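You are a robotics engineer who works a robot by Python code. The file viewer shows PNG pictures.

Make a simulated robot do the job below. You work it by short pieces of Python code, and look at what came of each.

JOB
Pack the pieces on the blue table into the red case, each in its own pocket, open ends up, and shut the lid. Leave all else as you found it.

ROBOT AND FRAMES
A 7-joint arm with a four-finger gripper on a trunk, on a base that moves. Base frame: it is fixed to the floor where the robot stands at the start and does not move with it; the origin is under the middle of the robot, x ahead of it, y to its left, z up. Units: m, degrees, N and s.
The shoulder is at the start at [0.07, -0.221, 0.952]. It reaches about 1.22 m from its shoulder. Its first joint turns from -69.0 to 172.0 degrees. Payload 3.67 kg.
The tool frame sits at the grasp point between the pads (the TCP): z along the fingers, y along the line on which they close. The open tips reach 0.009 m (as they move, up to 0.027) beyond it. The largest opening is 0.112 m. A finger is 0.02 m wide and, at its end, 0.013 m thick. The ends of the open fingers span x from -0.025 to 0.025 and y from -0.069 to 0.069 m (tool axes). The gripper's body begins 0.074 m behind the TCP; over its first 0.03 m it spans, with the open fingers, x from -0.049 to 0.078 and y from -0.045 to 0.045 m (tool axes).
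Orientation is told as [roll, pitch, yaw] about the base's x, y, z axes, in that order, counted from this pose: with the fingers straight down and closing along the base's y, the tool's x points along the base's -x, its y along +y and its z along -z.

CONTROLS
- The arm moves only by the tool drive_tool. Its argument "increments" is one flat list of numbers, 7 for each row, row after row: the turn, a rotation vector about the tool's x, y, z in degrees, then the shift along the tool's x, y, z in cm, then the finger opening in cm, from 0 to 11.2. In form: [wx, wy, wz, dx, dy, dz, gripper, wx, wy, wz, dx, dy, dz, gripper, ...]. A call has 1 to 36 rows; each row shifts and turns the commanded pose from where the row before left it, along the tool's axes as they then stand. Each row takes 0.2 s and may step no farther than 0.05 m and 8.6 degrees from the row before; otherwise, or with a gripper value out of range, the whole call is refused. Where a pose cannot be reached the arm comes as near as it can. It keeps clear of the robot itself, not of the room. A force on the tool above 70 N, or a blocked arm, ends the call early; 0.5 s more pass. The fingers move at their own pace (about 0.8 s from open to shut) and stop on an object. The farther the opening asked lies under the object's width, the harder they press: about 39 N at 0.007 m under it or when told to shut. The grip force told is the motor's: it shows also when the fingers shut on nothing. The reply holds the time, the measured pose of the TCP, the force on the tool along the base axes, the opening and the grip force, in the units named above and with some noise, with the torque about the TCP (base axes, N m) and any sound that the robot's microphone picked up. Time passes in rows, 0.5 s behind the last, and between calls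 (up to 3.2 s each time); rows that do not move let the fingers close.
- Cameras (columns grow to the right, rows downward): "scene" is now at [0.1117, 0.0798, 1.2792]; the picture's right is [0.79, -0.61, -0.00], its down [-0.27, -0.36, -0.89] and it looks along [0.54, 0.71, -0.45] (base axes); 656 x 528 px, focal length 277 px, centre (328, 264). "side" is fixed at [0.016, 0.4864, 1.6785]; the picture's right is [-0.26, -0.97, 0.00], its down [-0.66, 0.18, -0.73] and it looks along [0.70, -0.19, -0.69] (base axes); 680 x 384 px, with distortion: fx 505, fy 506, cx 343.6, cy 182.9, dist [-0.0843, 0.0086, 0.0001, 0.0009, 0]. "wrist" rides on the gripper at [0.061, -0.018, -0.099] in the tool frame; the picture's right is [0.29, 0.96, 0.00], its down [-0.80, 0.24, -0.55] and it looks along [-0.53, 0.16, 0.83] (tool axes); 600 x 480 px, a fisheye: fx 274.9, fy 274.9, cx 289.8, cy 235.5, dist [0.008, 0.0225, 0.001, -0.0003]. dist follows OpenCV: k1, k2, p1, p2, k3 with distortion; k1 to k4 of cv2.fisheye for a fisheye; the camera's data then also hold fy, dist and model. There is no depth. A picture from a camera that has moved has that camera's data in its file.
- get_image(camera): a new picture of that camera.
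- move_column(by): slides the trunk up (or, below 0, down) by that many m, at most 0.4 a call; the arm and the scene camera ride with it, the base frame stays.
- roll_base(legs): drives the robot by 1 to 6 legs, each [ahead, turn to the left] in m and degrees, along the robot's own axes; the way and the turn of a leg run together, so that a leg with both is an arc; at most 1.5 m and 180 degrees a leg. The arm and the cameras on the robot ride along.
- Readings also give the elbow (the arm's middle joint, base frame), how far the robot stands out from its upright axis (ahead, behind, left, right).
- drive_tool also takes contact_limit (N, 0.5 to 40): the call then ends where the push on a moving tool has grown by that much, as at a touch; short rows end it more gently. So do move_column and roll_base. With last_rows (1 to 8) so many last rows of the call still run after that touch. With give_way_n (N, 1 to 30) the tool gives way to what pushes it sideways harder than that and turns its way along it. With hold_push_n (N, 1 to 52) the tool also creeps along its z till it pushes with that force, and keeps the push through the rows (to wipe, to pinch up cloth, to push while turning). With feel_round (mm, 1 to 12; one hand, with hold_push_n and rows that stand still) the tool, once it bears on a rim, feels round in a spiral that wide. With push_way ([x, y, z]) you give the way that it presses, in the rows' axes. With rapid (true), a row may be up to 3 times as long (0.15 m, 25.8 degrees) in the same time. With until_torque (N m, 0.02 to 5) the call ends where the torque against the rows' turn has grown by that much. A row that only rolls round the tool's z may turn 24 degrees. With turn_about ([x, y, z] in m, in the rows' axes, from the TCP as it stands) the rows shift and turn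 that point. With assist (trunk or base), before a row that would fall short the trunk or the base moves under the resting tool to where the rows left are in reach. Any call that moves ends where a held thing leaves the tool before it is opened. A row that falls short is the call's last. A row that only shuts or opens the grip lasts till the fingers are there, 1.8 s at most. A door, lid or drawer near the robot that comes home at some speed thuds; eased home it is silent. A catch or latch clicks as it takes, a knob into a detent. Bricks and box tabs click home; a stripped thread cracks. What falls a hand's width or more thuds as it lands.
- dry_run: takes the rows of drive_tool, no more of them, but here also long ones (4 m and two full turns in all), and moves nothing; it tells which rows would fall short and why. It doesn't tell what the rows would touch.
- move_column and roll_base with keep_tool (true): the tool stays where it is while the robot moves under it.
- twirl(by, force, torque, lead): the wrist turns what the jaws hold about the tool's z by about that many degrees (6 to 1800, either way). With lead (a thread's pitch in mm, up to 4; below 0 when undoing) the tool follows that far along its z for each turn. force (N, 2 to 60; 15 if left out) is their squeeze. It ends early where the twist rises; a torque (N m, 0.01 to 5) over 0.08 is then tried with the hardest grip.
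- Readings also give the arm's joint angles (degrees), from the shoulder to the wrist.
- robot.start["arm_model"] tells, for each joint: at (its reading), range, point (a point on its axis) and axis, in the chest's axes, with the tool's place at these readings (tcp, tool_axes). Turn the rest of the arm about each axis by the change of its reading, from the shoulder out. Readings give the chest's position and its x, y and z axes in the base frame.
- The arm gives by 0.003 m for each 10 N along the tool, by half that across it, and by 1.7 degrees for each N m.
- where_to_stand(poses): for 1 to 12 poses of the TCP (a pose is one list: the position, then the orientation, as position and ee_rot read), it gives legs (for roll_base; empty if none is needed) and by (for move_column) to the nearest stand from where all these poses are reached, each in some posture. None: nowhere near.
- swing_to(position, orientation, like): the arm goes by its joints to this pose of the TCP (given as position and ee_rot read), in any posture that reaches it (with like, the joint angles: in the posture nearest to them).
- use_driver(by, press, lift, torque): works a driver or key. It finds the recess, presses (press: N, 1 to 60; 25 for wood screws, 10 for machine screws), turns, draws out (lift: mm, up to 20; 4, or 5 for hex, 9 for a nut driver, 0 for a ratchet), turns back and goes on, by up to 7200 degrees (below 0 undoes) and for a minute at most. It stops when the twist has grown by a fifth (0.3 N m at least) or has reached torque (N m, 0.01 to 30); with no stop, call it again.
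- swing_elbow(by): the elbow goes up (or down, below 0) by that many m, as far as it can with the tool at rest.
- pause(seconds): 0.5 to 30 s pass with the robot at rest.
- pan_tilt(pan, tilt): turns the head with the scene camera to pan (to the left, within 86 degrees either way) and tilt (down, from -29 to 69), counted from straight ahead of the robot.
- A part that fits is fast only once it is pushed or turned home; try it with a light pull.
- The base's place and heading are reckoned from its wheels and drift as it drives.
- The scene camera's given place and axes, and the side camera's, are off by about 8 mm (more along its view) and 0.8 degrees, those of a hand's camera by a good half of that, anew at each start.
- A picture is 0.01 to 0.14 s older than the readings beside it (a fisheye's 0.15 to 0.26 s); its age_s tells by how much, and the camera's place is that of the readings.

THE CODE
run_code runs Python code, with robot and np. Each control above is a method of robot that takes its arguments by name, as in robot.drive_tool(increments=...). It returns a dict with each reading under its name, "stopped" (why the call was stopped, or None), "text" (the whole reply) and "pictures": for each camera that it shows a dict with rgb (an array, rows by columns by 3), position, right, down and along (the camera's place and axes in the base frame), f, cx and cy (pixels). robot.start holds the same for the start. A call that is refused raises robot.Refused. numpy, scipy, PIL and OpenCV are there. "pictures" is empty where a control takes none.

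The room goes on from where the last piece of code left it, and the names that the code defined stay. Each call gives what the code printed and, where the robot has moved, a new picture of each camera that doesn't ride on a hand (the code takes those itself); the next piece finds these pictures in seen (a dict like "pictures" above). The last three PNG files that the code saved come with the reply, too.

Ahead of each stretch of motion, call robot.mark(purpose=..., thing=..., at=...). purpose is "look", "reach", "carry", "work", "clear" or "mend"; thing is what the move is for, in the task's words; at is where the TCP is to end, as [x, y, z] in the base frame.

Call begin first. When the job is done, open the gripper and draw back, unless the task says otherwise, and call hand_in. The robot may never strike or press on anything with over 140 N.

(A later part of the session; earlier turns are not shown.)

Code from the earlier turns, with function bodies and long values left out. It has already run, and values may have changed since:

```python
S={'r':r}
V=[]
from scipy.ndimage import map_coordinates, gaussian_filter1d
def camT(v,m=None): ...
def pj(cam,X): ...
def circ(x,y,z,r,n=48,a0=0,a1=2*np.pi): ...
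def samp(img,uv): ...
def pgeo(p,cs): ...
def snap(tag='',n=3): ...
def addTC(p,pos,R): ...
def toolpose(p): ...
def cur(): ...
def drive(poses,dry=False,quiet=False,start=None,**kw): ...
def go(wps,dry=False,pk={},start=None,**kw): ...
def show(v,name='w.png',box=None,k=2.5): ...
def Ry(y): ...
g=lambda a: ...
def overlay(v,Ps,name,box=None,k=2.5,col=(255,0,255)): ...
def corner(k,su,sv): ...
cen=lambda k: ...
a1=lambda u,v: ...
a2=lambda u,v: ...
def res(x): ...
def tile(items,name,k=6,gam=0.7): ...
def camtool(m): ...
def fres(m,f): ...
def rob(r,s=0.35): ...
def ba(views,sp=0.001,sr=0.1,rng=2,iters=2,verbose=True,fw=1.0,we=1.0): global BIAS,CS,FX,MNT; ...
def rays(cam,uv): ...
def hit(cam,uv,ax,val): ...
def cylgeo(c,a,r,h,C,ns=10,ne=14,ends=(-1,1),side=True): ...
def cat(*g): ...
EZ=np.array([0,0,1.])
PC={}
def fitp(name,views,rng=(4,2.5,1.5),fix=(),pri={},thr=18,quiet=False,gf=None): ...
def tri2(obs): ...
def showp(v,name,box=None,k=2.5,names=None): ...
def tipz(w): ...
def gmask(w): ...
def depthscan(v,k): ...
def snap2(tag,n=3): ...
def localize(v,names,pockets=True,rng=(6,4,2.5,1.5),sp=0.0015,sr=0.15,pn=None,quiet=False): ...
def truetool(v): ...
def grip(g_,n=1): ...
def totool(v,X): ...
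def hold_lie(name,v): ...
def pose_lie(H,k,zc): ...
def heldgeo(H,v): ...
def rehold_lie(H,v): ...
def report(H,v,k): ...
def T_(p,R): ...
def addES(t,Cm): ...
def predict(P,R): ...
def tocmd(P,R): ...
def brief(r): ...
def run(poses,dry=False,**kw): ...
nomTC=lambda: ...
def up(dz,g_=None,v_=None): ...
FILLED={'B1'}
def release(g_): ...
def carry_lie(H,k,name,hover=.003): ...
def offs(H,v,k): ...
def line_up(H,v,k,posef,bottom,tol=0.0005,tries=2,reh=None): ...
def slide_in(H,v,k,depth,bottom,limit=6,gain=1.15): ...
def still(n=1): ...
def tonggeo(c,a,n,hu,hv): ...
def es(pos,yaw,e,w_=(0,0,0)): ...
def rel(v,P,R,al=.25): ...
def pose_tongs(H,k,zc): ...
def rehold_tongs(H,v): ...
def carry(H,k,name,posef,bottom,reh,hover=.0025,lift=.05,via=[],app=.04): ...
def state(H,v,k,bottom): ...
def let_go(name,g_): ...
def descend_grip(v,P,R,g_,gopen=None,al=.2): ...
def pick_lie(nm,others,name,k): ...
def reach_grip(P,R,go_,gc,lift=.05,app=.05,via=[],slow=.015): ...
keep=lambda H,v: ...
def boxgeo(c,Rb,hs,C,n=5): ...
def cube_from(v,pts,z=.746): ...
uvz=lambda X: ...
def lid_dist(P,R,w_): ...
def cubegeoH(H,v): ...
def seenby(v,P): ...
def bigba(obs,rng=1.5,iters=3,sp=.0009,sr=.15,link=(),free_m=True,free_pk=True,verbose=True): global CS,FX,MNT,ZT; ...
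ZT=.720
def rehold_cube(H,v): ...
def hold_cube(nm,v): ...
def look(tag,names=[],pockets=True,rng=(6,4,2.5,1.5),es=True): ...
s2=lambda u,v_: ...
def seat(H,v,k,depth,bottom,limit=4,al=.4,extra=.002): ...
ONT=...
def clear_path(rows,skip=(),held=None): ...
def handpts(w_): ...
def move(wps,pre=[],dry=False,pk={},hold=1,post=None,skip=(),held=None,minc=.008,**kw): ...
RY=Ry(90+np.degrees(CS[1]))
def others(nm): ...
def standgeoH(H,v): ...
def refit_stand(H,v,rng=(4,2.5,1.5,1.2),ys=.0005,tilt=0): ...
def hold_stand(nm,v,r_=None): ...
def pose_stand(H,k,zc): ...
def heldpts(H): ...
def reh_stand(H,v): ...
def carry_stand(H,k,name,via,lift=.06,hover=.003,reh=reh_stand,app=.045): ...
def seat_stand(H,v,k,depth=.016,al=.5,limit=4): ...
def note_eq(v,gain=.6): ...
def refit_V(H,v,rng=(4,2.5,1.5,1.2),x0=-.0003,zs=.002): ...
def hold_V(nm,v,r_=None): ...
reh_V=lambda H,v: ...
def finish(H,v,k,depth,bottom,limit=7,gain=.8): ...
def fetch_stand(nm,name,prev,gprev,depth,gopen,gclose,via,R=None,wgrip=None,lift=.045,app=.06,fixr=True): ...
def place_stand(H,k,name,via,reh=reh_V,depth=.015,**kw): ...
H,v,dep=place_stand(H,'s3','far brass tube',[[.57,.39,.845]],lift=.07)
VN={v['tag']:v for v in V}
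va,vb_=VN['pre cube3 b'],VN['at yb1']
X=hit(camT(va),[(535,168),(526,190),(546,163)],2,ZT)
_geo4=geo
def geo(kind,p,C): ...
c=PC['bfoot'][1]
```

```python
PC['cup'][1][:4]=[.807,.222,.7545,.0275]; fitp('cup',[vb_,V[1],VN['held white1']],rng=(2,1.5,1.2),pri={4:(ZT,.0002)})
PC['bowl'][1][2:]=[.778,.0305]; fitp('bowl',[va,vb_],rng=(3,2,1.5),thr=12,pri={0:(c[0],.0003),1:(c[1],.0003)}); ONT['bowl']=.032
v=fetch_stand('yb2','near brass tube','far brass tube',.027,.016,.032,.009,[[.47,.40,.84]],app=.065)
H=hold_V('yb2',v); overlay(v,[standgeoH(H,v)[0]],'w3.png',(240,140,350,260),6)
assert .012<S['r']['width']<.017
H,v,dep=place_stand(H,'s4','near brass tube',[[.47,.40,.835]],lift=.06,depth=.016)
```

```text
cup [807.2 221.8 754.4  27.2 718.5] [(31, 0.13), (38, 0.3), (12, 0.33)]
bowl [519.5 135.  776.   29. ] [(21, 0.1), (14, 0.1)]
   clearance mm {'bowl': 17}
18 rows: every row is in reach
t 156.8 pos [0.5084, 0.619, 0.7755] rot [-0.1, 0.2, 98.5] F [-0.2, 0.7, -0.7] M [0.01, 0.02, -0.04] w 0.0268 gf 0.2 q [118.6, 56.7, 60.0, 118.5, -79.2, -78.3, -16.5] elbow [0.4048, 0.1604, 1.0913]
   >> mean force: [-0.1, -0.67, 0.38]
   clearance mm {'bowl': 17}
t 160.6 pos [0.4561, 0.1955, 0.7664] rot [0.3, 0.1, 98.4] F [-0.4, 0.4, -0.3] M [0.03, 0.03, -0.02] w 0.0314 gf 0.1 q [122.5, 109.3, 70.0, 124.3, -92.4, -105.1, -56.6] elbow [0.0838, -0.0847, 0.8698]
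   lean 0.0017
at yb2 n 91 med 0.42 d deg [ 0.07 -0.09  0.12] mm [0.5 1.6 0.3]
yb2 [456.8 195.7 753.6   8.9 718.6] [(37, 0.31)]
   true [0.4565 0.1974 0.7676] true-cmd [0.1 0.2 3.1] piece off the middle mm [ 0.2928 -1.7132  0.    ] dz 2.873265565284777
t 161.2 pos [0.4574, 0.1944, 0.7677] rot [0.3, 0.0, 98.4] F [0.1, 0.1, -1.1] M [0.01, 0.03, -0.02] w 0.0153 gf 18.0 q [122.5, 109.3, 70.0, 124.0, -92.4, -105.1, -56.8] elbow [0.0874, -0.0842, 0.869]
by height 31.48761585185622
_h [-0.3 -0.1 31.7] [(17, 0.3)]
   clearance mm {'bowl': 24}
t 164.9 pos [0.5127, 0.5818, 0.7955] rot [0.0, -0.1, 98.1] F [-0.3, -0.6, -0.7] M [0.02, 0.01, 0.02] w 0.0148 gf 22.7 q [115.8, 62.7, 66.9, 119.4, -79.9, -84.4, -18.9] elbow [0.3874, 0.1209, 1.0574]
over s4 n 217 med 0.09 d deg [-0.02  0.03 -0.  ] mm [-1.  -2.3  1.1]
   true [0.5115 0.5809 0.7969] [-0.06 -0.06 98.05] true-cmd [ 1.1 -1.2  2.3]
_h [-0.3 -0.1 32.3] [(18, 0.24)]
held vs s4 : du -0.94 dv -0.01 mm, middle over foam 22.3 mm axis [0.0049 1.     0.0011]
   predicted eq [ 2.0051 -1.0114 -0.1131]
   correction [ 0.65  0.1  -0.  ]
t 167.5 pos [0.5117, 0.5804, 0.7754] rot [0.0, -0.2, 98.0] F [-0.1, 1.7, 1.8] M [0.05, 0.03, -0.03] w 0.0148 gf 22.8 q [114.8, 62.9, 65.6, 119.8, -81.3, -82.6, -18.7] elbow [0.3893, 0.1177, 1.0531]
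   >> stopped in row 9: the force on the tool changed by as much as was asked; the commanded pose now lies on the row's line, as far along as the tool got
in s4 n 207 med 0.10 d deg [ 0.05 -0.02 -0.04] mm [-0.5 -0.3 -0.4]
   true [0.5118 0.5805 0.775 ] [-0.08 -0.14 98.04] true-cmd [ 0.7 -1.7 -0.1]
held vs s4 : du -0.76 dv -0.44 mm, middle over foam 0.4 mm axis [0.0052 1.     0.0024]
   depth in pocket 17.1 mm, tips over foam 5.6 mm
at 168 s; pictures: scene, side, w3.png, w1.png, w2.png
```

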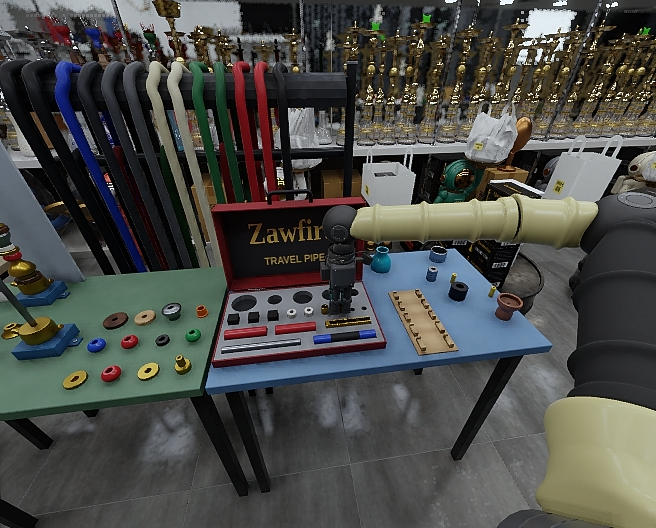

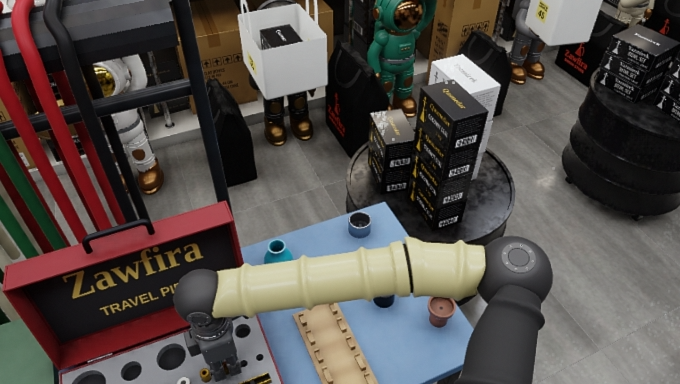

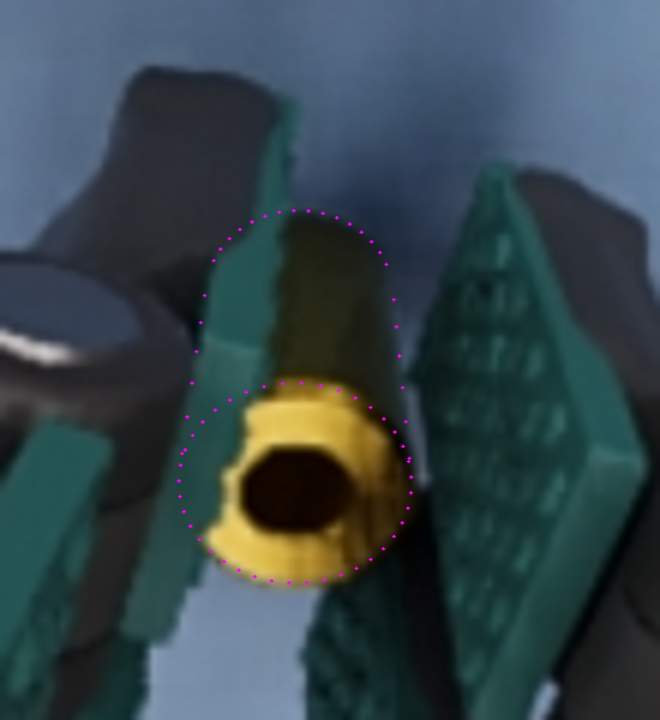

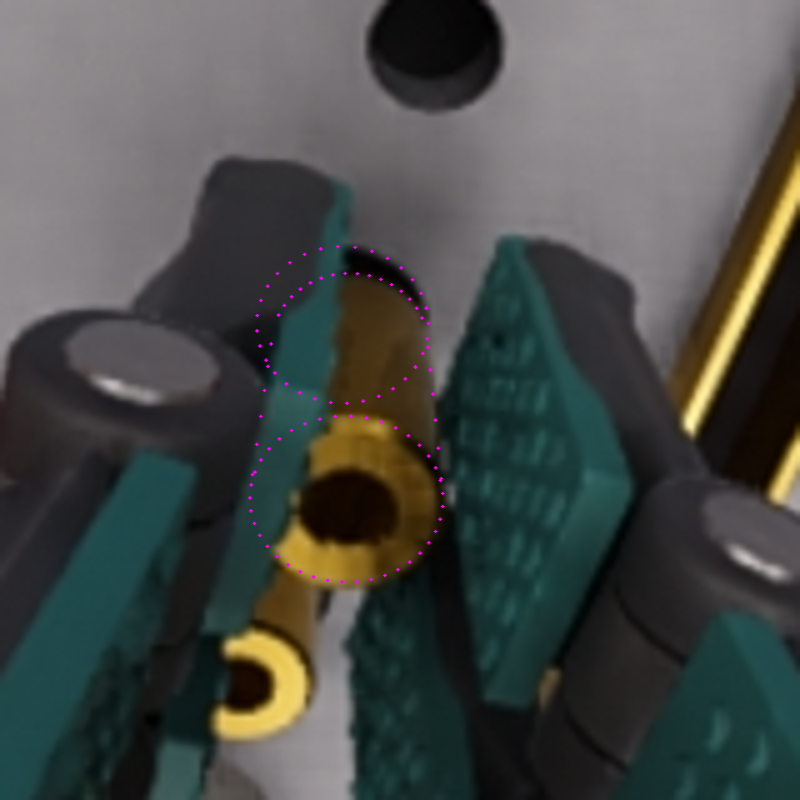

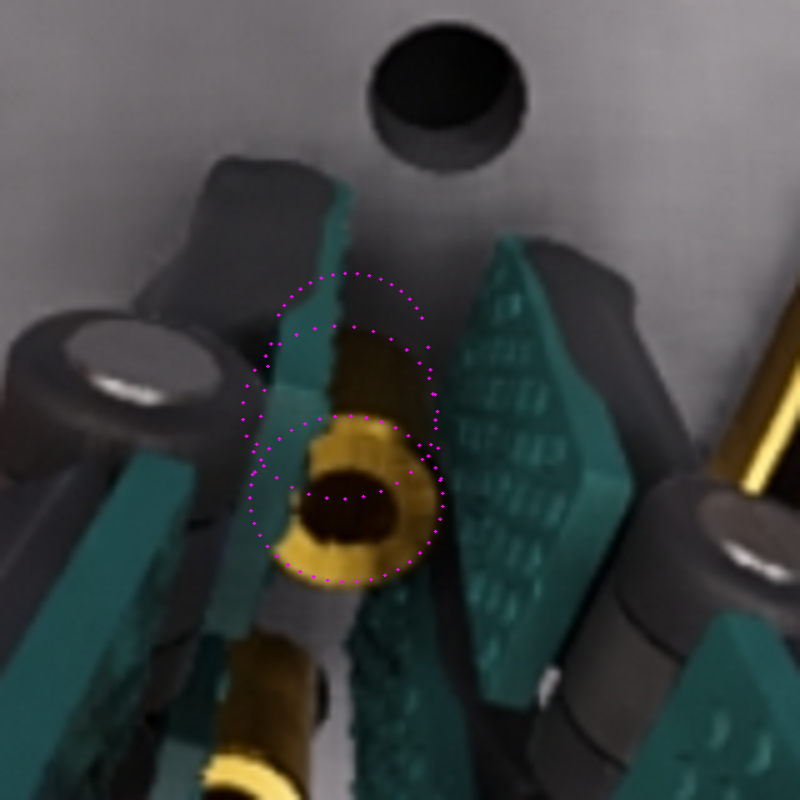

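```python
note_eq(v); FILLED.add('s4'); VN={v['tag']:v for v in V}
fitp('ys1',[V[0],V[1],VN['held white1']],rng=(2,1.5,1.2),pri={4:(ZT,.0002)}); fitp('ys2',[VN['pre cube3 b'],VN['at yb1'],V[0]],rng=(2,1.5,1.2),pri={4:(ZT,.0002)})
v=fetch_stand('ys1','first thin yellow tube','near brass tube',.027,.015,.026,.004,[[.56,.40,.84]],app=.065,wgrip=.008)
H=hold_V('ys1',v); overlay(v,[standgeoH(H,v)[0]],'w3.png',(240,140,350,260),7); show(V[-2],'w2.png',k=2)
```

```text
ys1 [667.2 218.1 751.5   6.3 719. ] [(44, 0.15), (48, 0.23), (46, 0.45)]
ys2 [601.4 129.4 751.    6.4 719. ] [(48, 0.23), (48, 0.26), (47, 0.45)]
   clearance mm {'diff': 17, 'ring': 12}
18 rows: every row is in reach
t 168.4 pos [0.5121, 0.5799, 0.7749] rot [0.1, 0.3, 98.0] F [0.5, -1.0, 0.0] M [0.01, 0.03, -0.02] w 0.0275 gf 0.1 q [114.9, 62.6, 65.5, 119.7, -81.4, -83.0, -18.6] elbow [0.3876, 0.119, 1.0544]
   >> mean force: [0.17, 0.9, 0.22]
   clearance mm {'diff': 17, 'ring': 12}
t 172.8 pos [0.6709, 0.2157, 0.7618] rot [0.3, 0.0, 98.4] F [-0.5, -0.7, -0.5] M [0.03, 0.02, 0.03] w 0.0254 gf 0.1 q [124.0, 85.9, 57.5, 95.7, -87.7, -91.5, -64.0] elbow [0.2536, -0.0216, 0.976]
   lean 0.0041
at ys1 n 96 med 0.32 d deg [ 0.11 -0.06  0.33] mm [-2.4  1.2 -0.1]
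ys1 [667.1 218.3 751.5   6.3 719. ] [(40, 0.32)]
   true [0.6694 0.2181 0.762 ] true-cmd [ 0.4 -1.1  0. ] piece off the middle mm [-2.2593  0.2047  0.    ] dz -1.1134645330442838
t 174.4 pos [0.6666, 0.2178, 0.762] rot [0.3, 0.0, 98.4] F [0.0, -0.4, -0.1] M [0.02, 0.02, 0.0] w 0.0072 gf 14.8 q [124.3, 86.1, 57.6, 96.5, -87.8, -91.8, -63.3] elbow [0.2505, -0.0236, 0.9736]
by height 27.498630252130784
_h [-0.3 -0.1 27.5] []
at 174 s; pictures: scene, side, w3.png, w2.png
```

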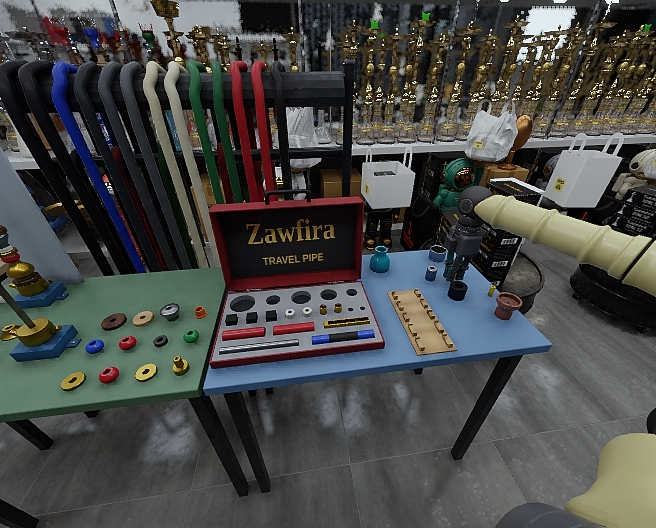

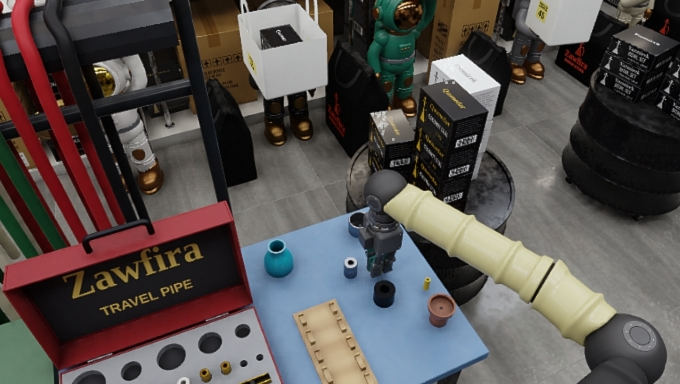

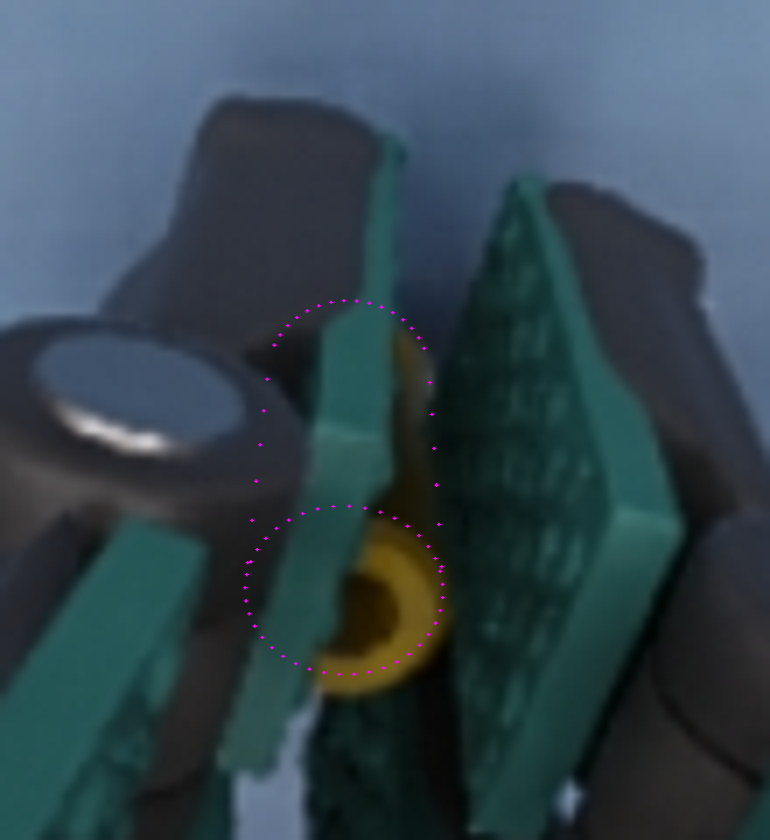

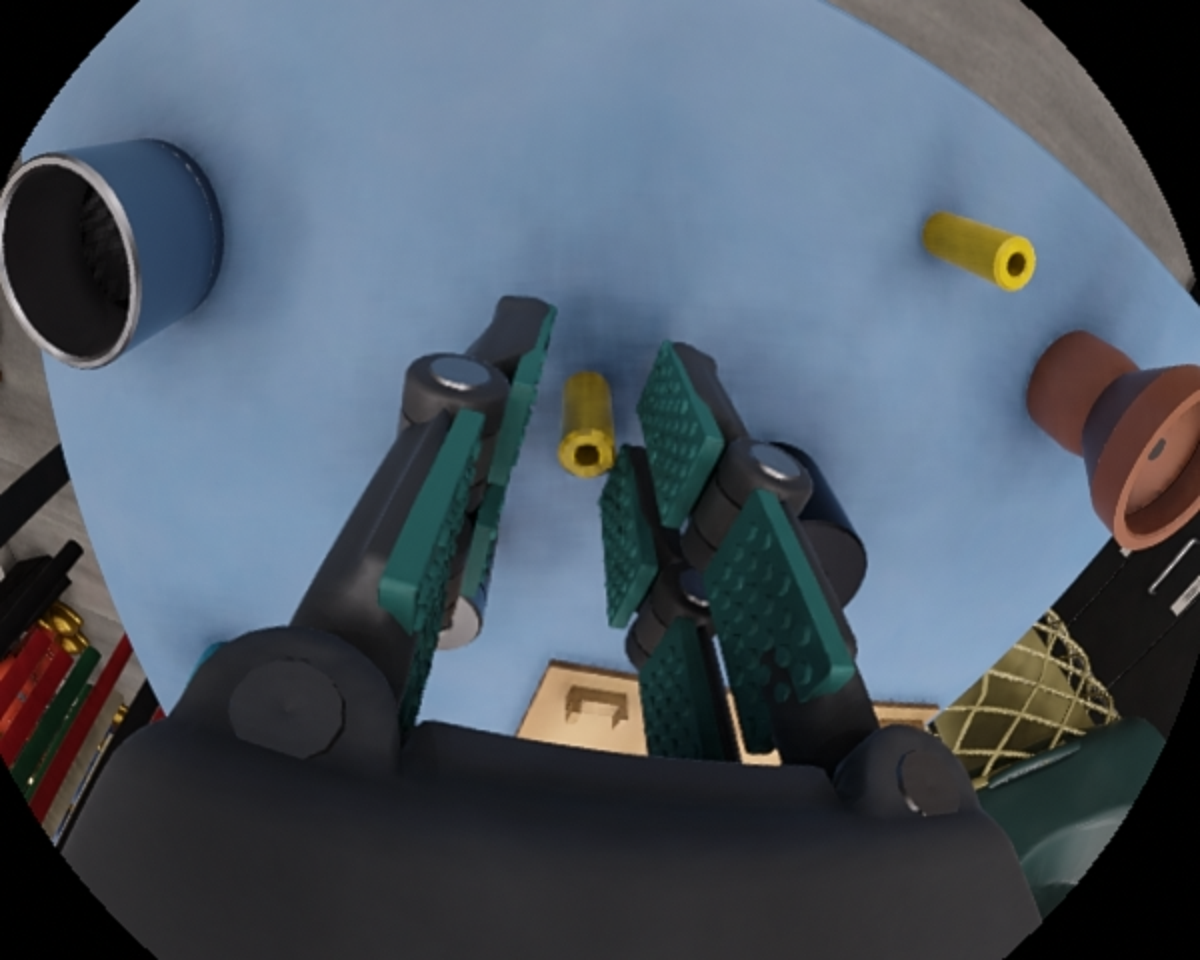

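```python
H['c'][:]=[-.0003,0.0,.0257]; H['r']=.0065
H,v,dep=place_stand(H,'s5','first thin yellow tube',[[.57,.37,.84]],lift=.07,depth=.0145,reh=keep)
```

```text
clearance mm {'diff': 19, 'ring': 25}
t 177.9 pos [0.5186, 0.5471, 0.7865] rot [-0.1, 0.2, 98.5] F [-0.2, -0.5, 0.4] M [0.0, 0.01, -0.01] w 0.0072 gf 15.4 q [117.4, 66.1, 64.3, 120.1, -81.1, -84.5, -22.1] elbow [0.3686, 0.0924, 1.0495]
over s5 n 168 med 0.09 d deg [-0.01  0.06  0.02] mm [-1.3 -0.6  0.6]
   true [0.5175 0.5478 0.787 ] [-0.18  0.34 98.48] true-cmd [ 0.6 -0.4 -0.5]
held vs s5 : du 0.10 dv 1.13 mm, middle over foam 19.0 mm axis [-0.0026  1.     -0.0059]
   predicted eq [ 0.802  -1.6558 -0.0879]
   correction [ 0.02 -0.75 -0.  ]
t 180.6 pos [0.5177, 0.5464, 0.7709] rot [-0.1, 0.2, 98.5] F [-0.1, 1.2, 1.9] M [0.06, 0.01, -0.02] w 0.0072 gf 14.9 q [116.0, 66.4, 64.2, 120.3, -82.3, -83.6, -22.0] elbow [0.3704, 0.0908, 1.0429]
   >> stopped in row 10: the force on the tool changed by as much as was asked; the commanded pose now lies on the row's line, as far along as the tool got
in s5 n 152 med 0.08 d deg [0.12 0.06 0.01] mm [-0.1 -1.7 -0.2]
   true [0.5177 0.5468 0.7701] [-0.17  0.21 98.45] true-cmd [ 0.8 -0.6 -0.1]
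held vs s5 : du 0.12 dv 0.19 mm, middle over foam 2.1 mm axis [-0.0021  1.     -0.0037]
   depth in pocket 14.3 mm, tips over foam 1.2 mm
at 181 s; pictures: scene, side, w1.png, w2.png
```

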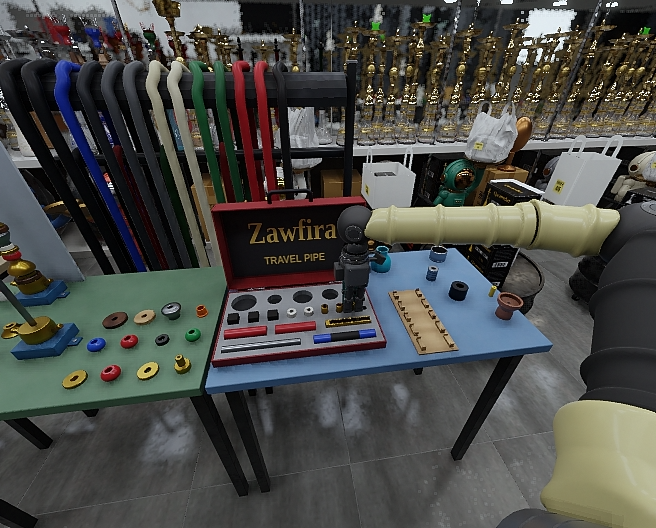

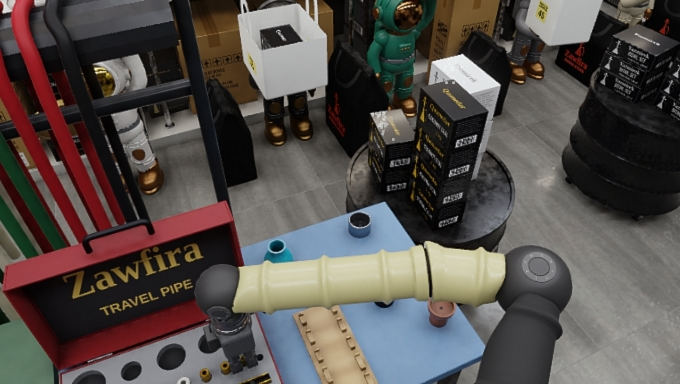

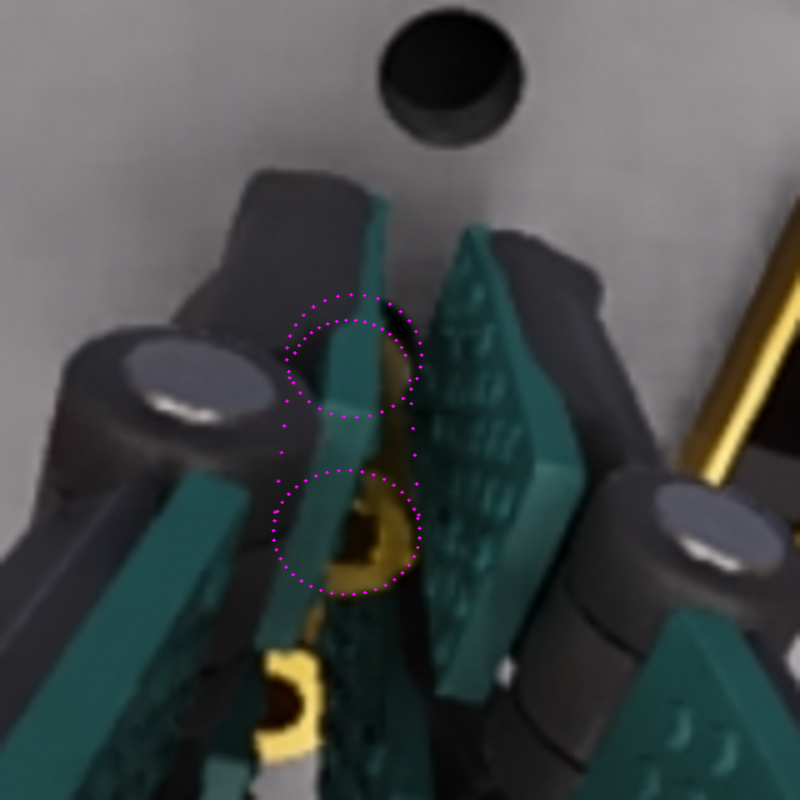

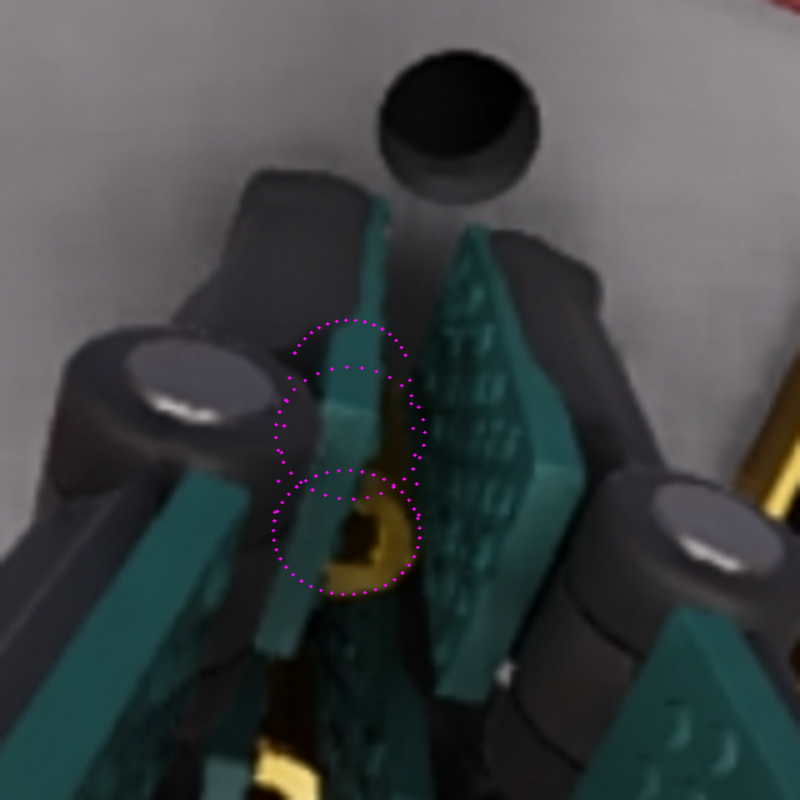

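```python
note_eq(v); FILLED.add('s5')
v=fetch_stand('ys2','second thin yellow tube','first thin yellow tube',.021,.013,.026,.004,[[.55,.36,.84]],app=.07,wgrip=.008)
H=hold_V('ys2',v); H['r']=.0065
def zscan(H,v):
    # the top's far arc is the only clear edge: find the height that puts it on the edge
    v2=dict(v); v2.pop('mask'); best=[]
    for dz in np.arange(-.004,.0041,.0005):
        Hh=dict(H,c=H['c']+[0,0,dz]); pt,R=truetool(v); top=R@(Hh['c']+Hh['n']*Hh['h'])+pt
        f=lambda rr:samp(v['rgb'].astype(float),pj(camT(v),np.array([top+R@np.array([rr*np.cos(a),rr*np.sin(a),0]) for a in np.radians(np.linspace(140,180,9))])))[:,0].mean()
        best.append((f(.0057)-f(.0068),dz))
    return max(best)[1]
dz=zscan(H,v); print('dz',dz); H['c'][2]+=dz; overlay(v,[standgeoH(H,v)[0]],'w3.png',(240,140,350,260),7); show(V[-2],'w0.png',k=2)
assert .005<S['r']['width']<.010
H,v,dep=place_stand(H,'s6','second thin yellow tube',[[.55,.33,.84]],lift=.075,depth=.0155,reh=keep)
```

```text
clearance mm {'bowl': 16}
18 rows: every row is in reach
t 181.2 pos [0.5183, 0.5478, 0.7704] rot [-0.1, 0.0, 98.4] F [1.8, 0.9, 2.9] M [-0.01, 0.01, -0.01] w 0.0209 gf 0.1 q [116.1, 66.5, 64.2, 120.3, -82.2, -83.6, -22.0] elbow [0.3692, 0.0909, 1.0436]
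   >> mean force: [1.18, 0.6, 2.76]
   clearance mm {'bowl': 16}
t 185.6 pos [0.6014, 0.1282, 0.766] rot [0.0, 0.0, 98.4] F [-0.2, -1.2, 0.3] M [0.02, -0.02, 0.01] w 0.0256 gf 0.0 q [126.1, 98.8, 63.2, 102.0, -93.8, -99.8, -69.0] elbow [0.1656, -0.0648, 0.9113]
   lean 0.0094
at ys2 n 77 med 0.21 d deg [-0.02 -0.01  0.08] mm [-1.4  1.8  0.4]
ys2 [601.5 129.4 751.    6.4 719. ] [(48, 0.21)]
   true [0.6012 0.1309 0.7652] true-cmd [-0.8  0.9  0.7] piece off the middle mm [ 0.252  -1.4971  0.    ] dz 0.45287068270338793
t 187.1 pos [0.6021, 0.1261, 0.7665] rot [0.0, -0.1, 98.4] F [0.6, -0.3, 0.7] M [0.0, 0.01, 0.01] w 0.0077 gf 31.2 q [126.2, 98.7, 63.4, 102.1, -93.7, -100.1, -68.8] elbow [0.168, -0.065, 0.915]
by height 31.846696718548618
_h [-0.3 -0.1 31.4] [(1, 0.13)]
dz -0.004
   clearance mm {'ring': 39, 'bowl': 32}
t 191.3 pos [0.5231, 0.5151, 0.7881] rot [0.2, 0.1, 98.4] F [0.1, -0.3, 0.5] M [-0.03, -0.01, 0.02] w 0.0071 gf 31.1 q [118.5, 70.0, 64.0, 120.1, -81.2, -86.4, -25.4] elbow [0.3482, 0.0672, 1.0368]
over s6 n 110 med 0.10 d deg [-0.06  0.06  0.04] mm [-0.9 -0.3 -0.3]
   true [0.5227 0.5133 0.7897] [ 0.09  0.13 98.42] true-cmd [ 1.2 -1.2  0.7]
held vs s6 : du 0.28 dv -0.64 mm, middle over foam 20.1 mm axis [-0.0014  1.     -0.0023]
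   predicted eq [ 0.8089 -0.6774 -0.0755]
   correction [-0.24  0.44 -0.  ]
t 193.8 pos [0.5225, 0.5133, 0.7722] rot [0.2, 0.2, 98.4] F [0.5, -0.9, 1.9] M [-0.03, 0.02, -0.01] w 0.0071 gf 31.0 q [117.7, 70.0, 62.8, 120.5, -82.5, -84.8, -25.1] elbow [0.3501, 0.0664, 1.0367]
   >> stopped in row 9: the force on the tool changed by as much as was asked; the commanded pose now lies on the row's line, as far along as the tool got
in s6 n 105 med 0.11 d deg [ 0.02  0.06 -0.09] mm [-1.  -0.9  0. ]
   true [0.5218 0.5134 0.772 ] [-0.    0.2  98.44] true-cmd [ 0.6 -1.6 -0.1]
held vs s6 : du -0.54 dv -0.46 mm, middle over foam 2.4 mm axis [-0.0018  1.     -0.0034]
   depth in pocket 13.9 mm, tips over foam 3.2 mm
at 194 s; pictures: scene, side, w0.png, w1.png, w2.png
```

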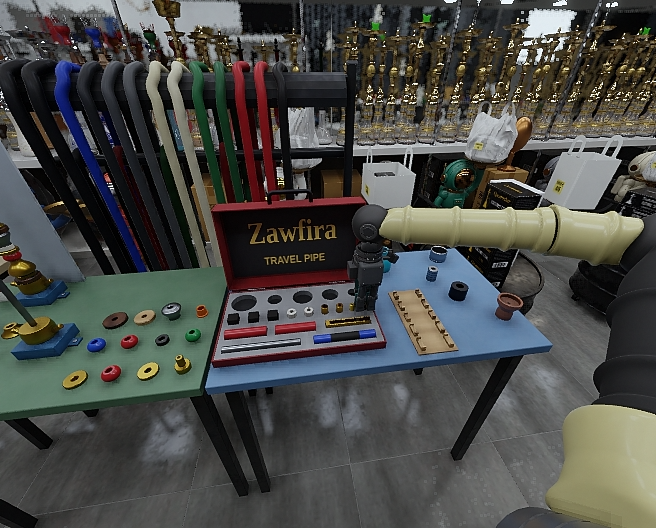

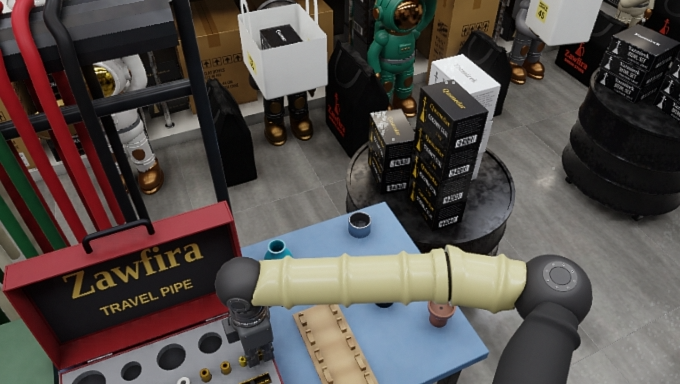

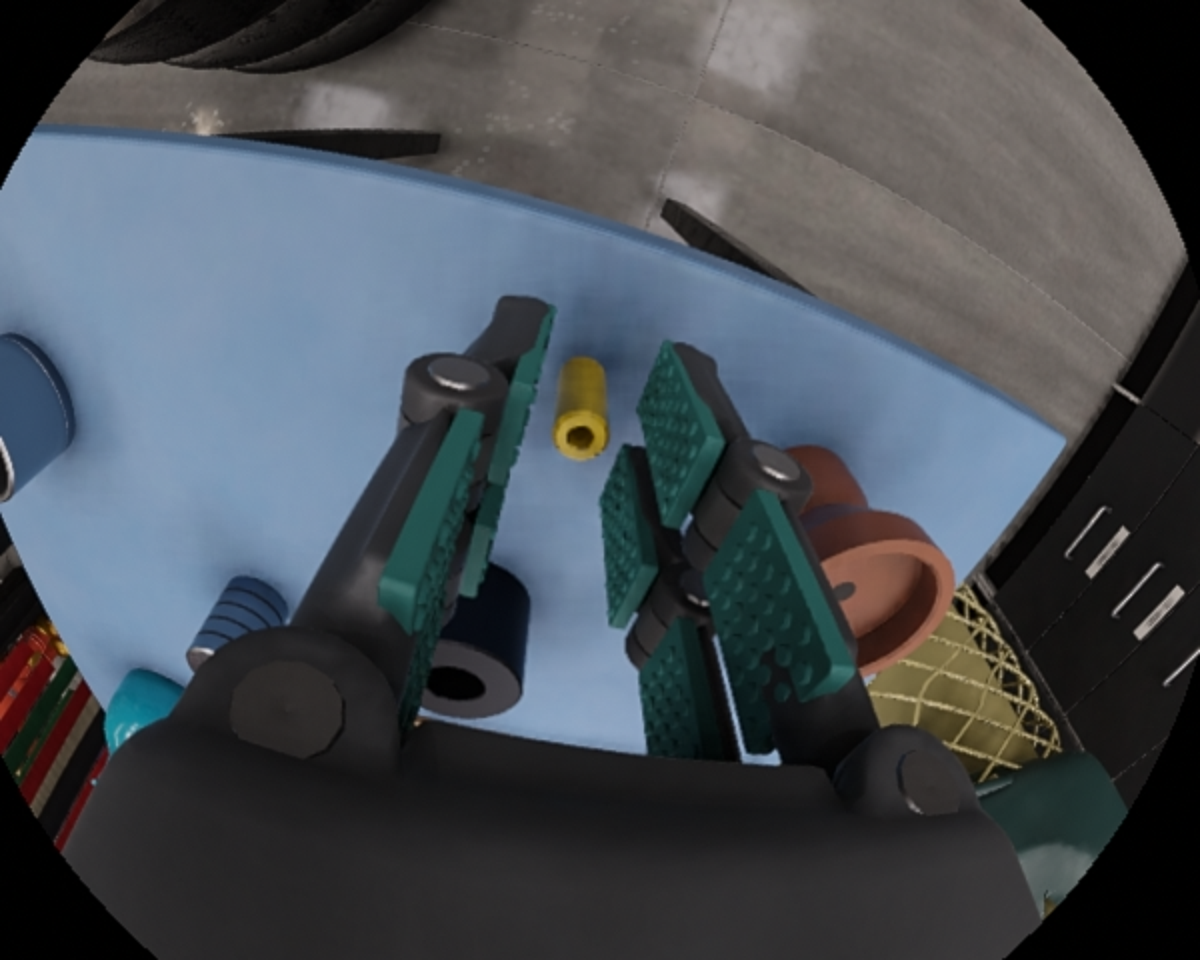

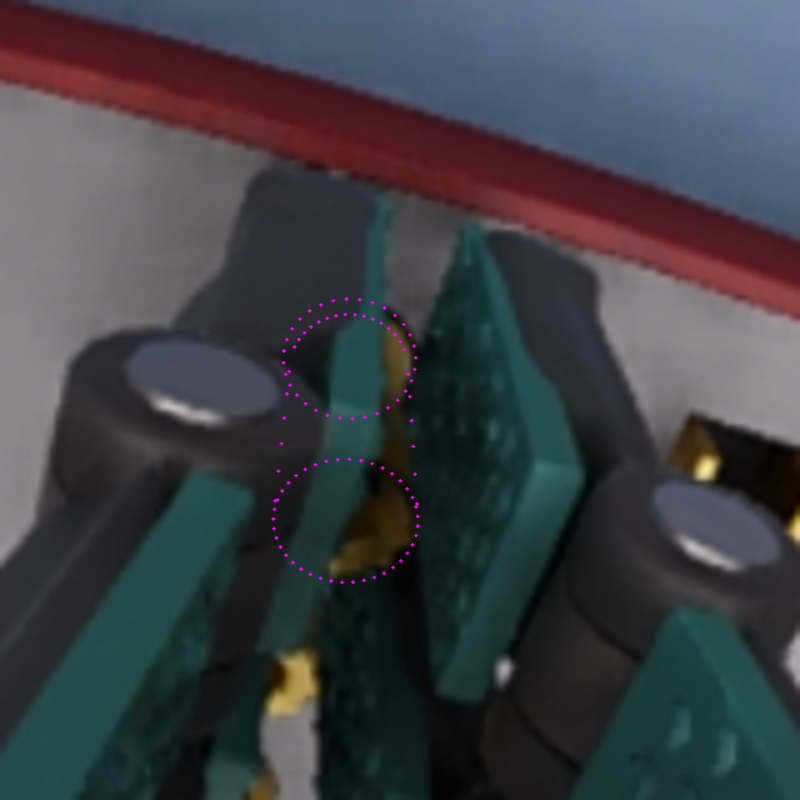

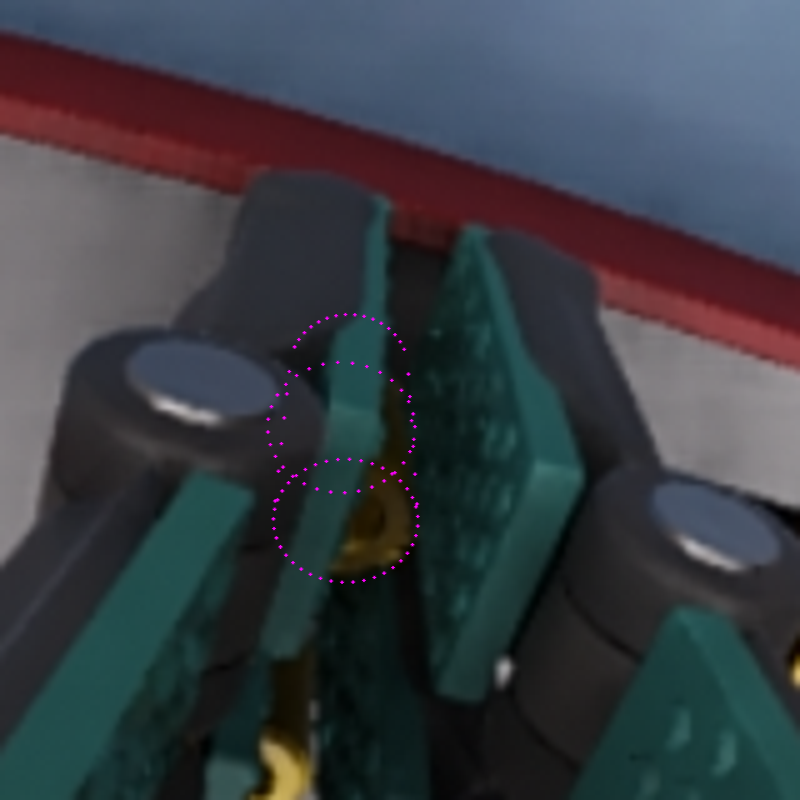

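```python
note_eq(v); FILLED.add('s6'); VN={v['tag']:v for v in V}
def profile(c,views,test,zs,rmax=.04):
    out=[]
    for z in zs:
        rr=[]
        for v in views:
            a=v['rgb'].astype(float); m=test(a)|v['mask']; m|=np.hypot(*np.meshgrid(np.arange(600)-289.8,np.arange(480)-235.5))>322
            m=m.astype(float); best=0
            for r_ in np.arange(.008,rmax,.0002):
                uv=pj(camT(v),circ(c[0],c[1],z,r_,90)[0]); s_=map_coordinates(m,[uv[:,1],uv[:,0]],order=1,mode='nearest')
                if (s_<.5).sum()>2: break
                best=r_
            rr.append(best)
        out.append(np.round(np.array(rr)*1000,1))
    return out
teal=lambda a:(a[...,0]<.55*a[...,1]+3)&(a[...,1]>.75*a[...,2])|((a.min(2)>110)&(a[...,1]>.92*a[...,2])&(a[...,0]<a[...,1]-8))
zs=np.arange(.7186,.795,.003)
for z,r_ in zip(zs,profile(PC['vase'][1],[V[2],VN['pre cube1'],VN['held cube1'],V[3]],teal,zs)): print('%.0f'%((z-ZT)*1000),r_,end=' | ')
clay=lambda a:(a[...,0]>a[...,2]*.85)
print(); zs=np.arange(.7186,.78,.003)
for z,r_ in zip(zs,profile(PC['bfoot'][1],[VN['pre cube3 b'],VN['at ys1'],VN['at ys2']],clay,zs)): print('%.0f'%((z-ZT)*1000),r_,end=' | ')
fitp('bowl',[VN['pre cube3 b'],VN['at ys1'],VN['at ys2'],VN['at yb1']],rng=(2,1.5),thr=12)
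fitp('ring',[VN['pre cube3 b'],VN['at ys2'],VN['at yb1'],V[0],VN['held white1']],rng=(2,1.5),pri={4:(ZT,.0002)}); fitp('diff',[V[0],V[1],VN['held white1']],rng=(2,1.5),pri={4:(ZT,.0002)})
tile([(VN['pre cube1'],(45,115,200,285)),(VN['at ys1'],(500,150,600,320))],'w1.png',6,.8)
```

```text
0 [21.4 13.4  8.  16.4] | 3 [18.6 15.6 10.8 19.4] | 6 [16.  18.2 14.  22. ] | 9 [13.6 20.4 16.8 23.4] | 12 [11.4 20.6 19.6 18.8] | 15 [ 9.4 17.8 21.6 15. ] | 18 [ 8.2 15.6 18.4 11.6] | 21 [ 0.  13.4 14.8  8.2] | 24 [ 0.  12.  12.6  0. ] | 27 [ 0.  11.2 10.8  0. ] | 30 [ 0.  10.8 10.2  0. ] | 33 [ 0.  10.6  9.2  0. ] | 36 [10.6 11.   8.6  0. ] | 39 [13.  11.8  8.8  0. ] | 42 [18.2 14.4 10.6  0. ] | 45 [15.2 15.6 13.2 11.2] | 48 [12.4 11.8 20.8 15.4] | 51 [10.   0.  18.8 17. ] | 54 [ 0.   0.  16.8 18.2] | 57 [ 0.   0.  12.2 17.4] | 60 [ 0.   0.   0.  14.8] | 63 [ 0.  0.  0. 14.] | 66 [ 0.   0.   0.  11.8] | 69 [0.  0.  9.8 9.6] | 72 [ 0.   0.  15.8  0. ] | 75 [8.2 9.6 0.  0. ] | 
0 [18.4 18.8 18.8] | 3 [19.2 19.  19. ] | 6 [19.2 19.2 19. ] | 9 [19.2 19.2 19.2] | 12 [19.4 19.4 19.2] | 15 [19.2 19.2 19. ] | 18 [15.4 18.4 18.8] | 21 [12.6 16.  18.6] | 24 [12.  13.4 18.4] | 27 [13.  14.  19.4] | 30 [14.8 15.4 20. ] | 33 [16.8 17.2 20.8] | 36 [19.2 20.  22.4] | 39 [22.  22.6 24.4] | 42 [25.2 25.6 26.2] | 45 [27.4 27.6 27.4] | 48 [28.2 28.2 27.8] | 51 [29.  28.4 28.2] | 54 [30.  29.  28.8] | 57 [31.4 30.4 28.8] | 60 [32.8 33.  28.4] | bowl [520.7 134.9 776.3  28.9] [(23, 0.32), (21, 0.16), (16, 0.18), (14, 0.17)]
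ring [600.3 229.4 757.4  22.6 718.9] [(24, 0.19), (15, 0.17), (27, 0.25), (47, 0.18), (31, 0.38)]
diff [686.  280.6 760.3  14.7 718.4] [(48, 0.19), (48, 0.19), (41, 0.41)]
at 194 s; pictures: w1.png
```

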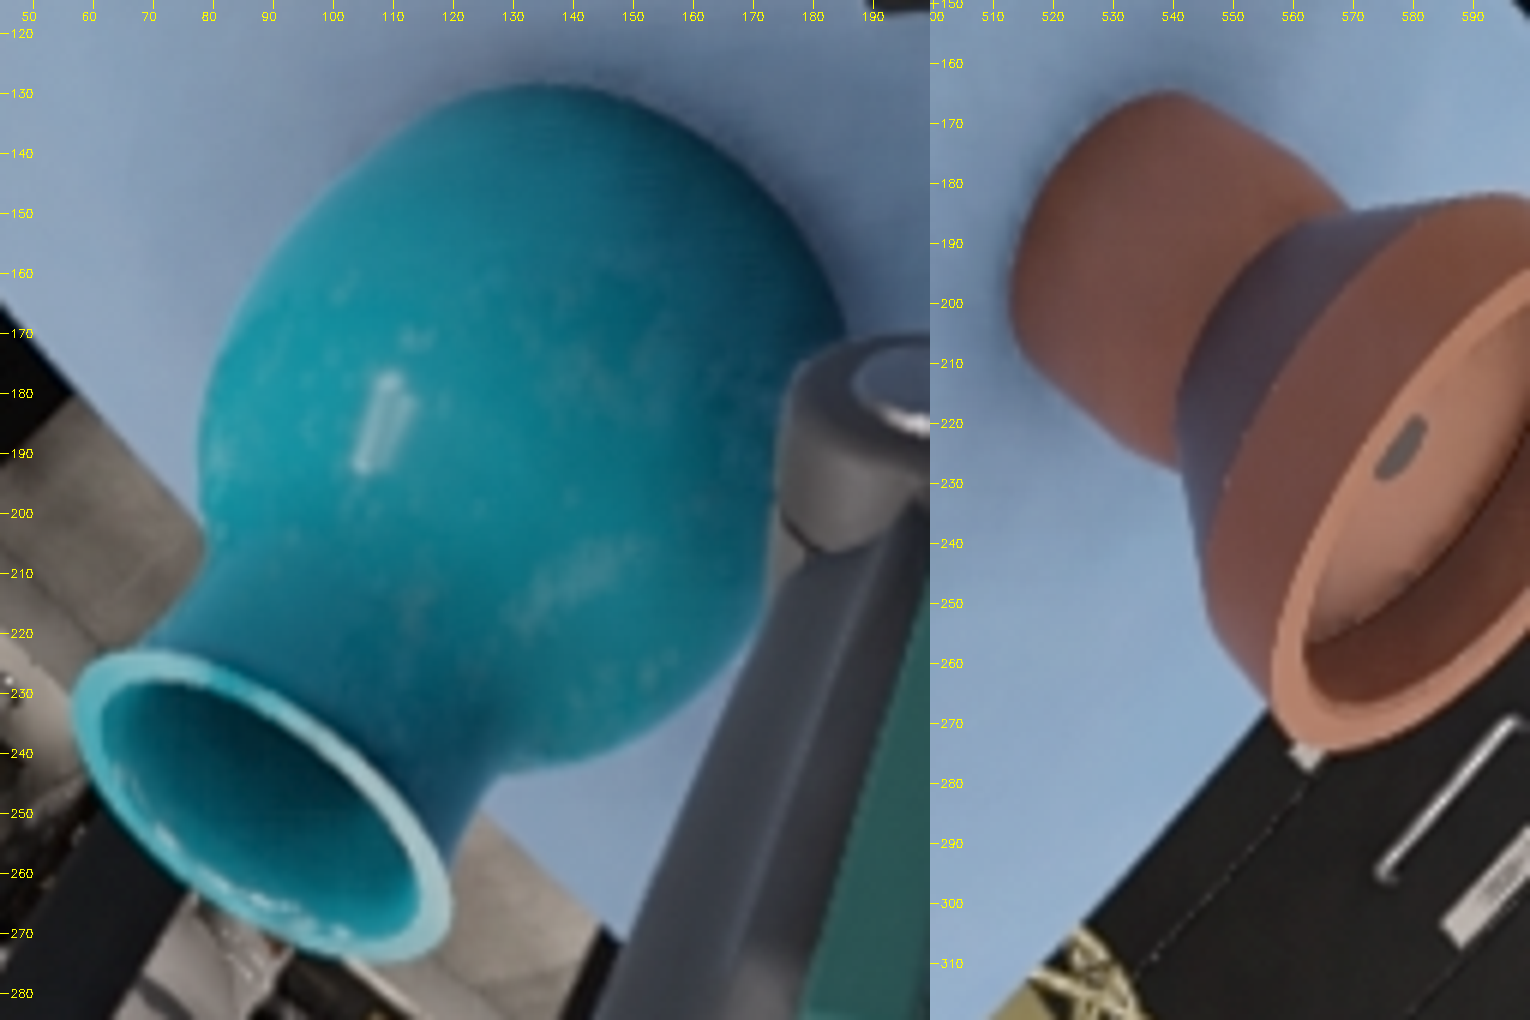

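```python
from scipy.ndimage import binary_fill_holes, binary_closing
teal=lambda a:binary_fill_holes(binary_closing((a[...,0]<.62*a[...,1]+2)&(a[...,1]>.62*a[...,2])&(a[...,0]<.5*a[...,2]+2)|((a[...,1]>.93*a[...,2])&(a[...,0]<a[...,1]-14)),iterations=2))
zs=np.arange(.7186,.795,.003)
for z,r_ in zip(zs,profile(PC['vase'][1],[V[2],VN['pre cube1'],VN['held cube1']],teal,zs)): print('%.0f'%((z-ZT)*1000),r_,end=' | ')
```

```text
0 [33.  33.2 33. ] | 3 [33.8 34.  34. ] | 6 [34.  34.2 34.2] | 9 [34.  34.6 34.6] | 12 [34.2 34.4 34.6] | 15 [34.2 34.4 34.4] | 18 [34.  34.2 34.4] | 21 [33.8 34.  34. ] | 24 [33.2 33.8 33.8] | 27 [33.  33.4 33.2] | 30 [32.2 32.6 32.4] | 33 [31.2 31.6 31.4] | 36 [30.2 30.6 30.2] | 39 [28.6 29.  28.6] | 42 [26.4 26.6 26.6] | 45 [23.6 24.2 24.2] | 48 [21.4 21.4 22. ] | 51 [19.8 19.6 19.6] | 54 [18.4 18.  18. ] | 57 [17.4 17.  17. ] | 60 [16.8 16.8 17. ] | 63 [17.  16.6 18. ] | 66 [17.2 16.8 17.4] | 69 [18.  17.6 17.2] | 72 [19.2 19.  19.2] | 75 [18.8 17.8 16. ] |
at 194 s; pictures: none, as the robot has not moved
```

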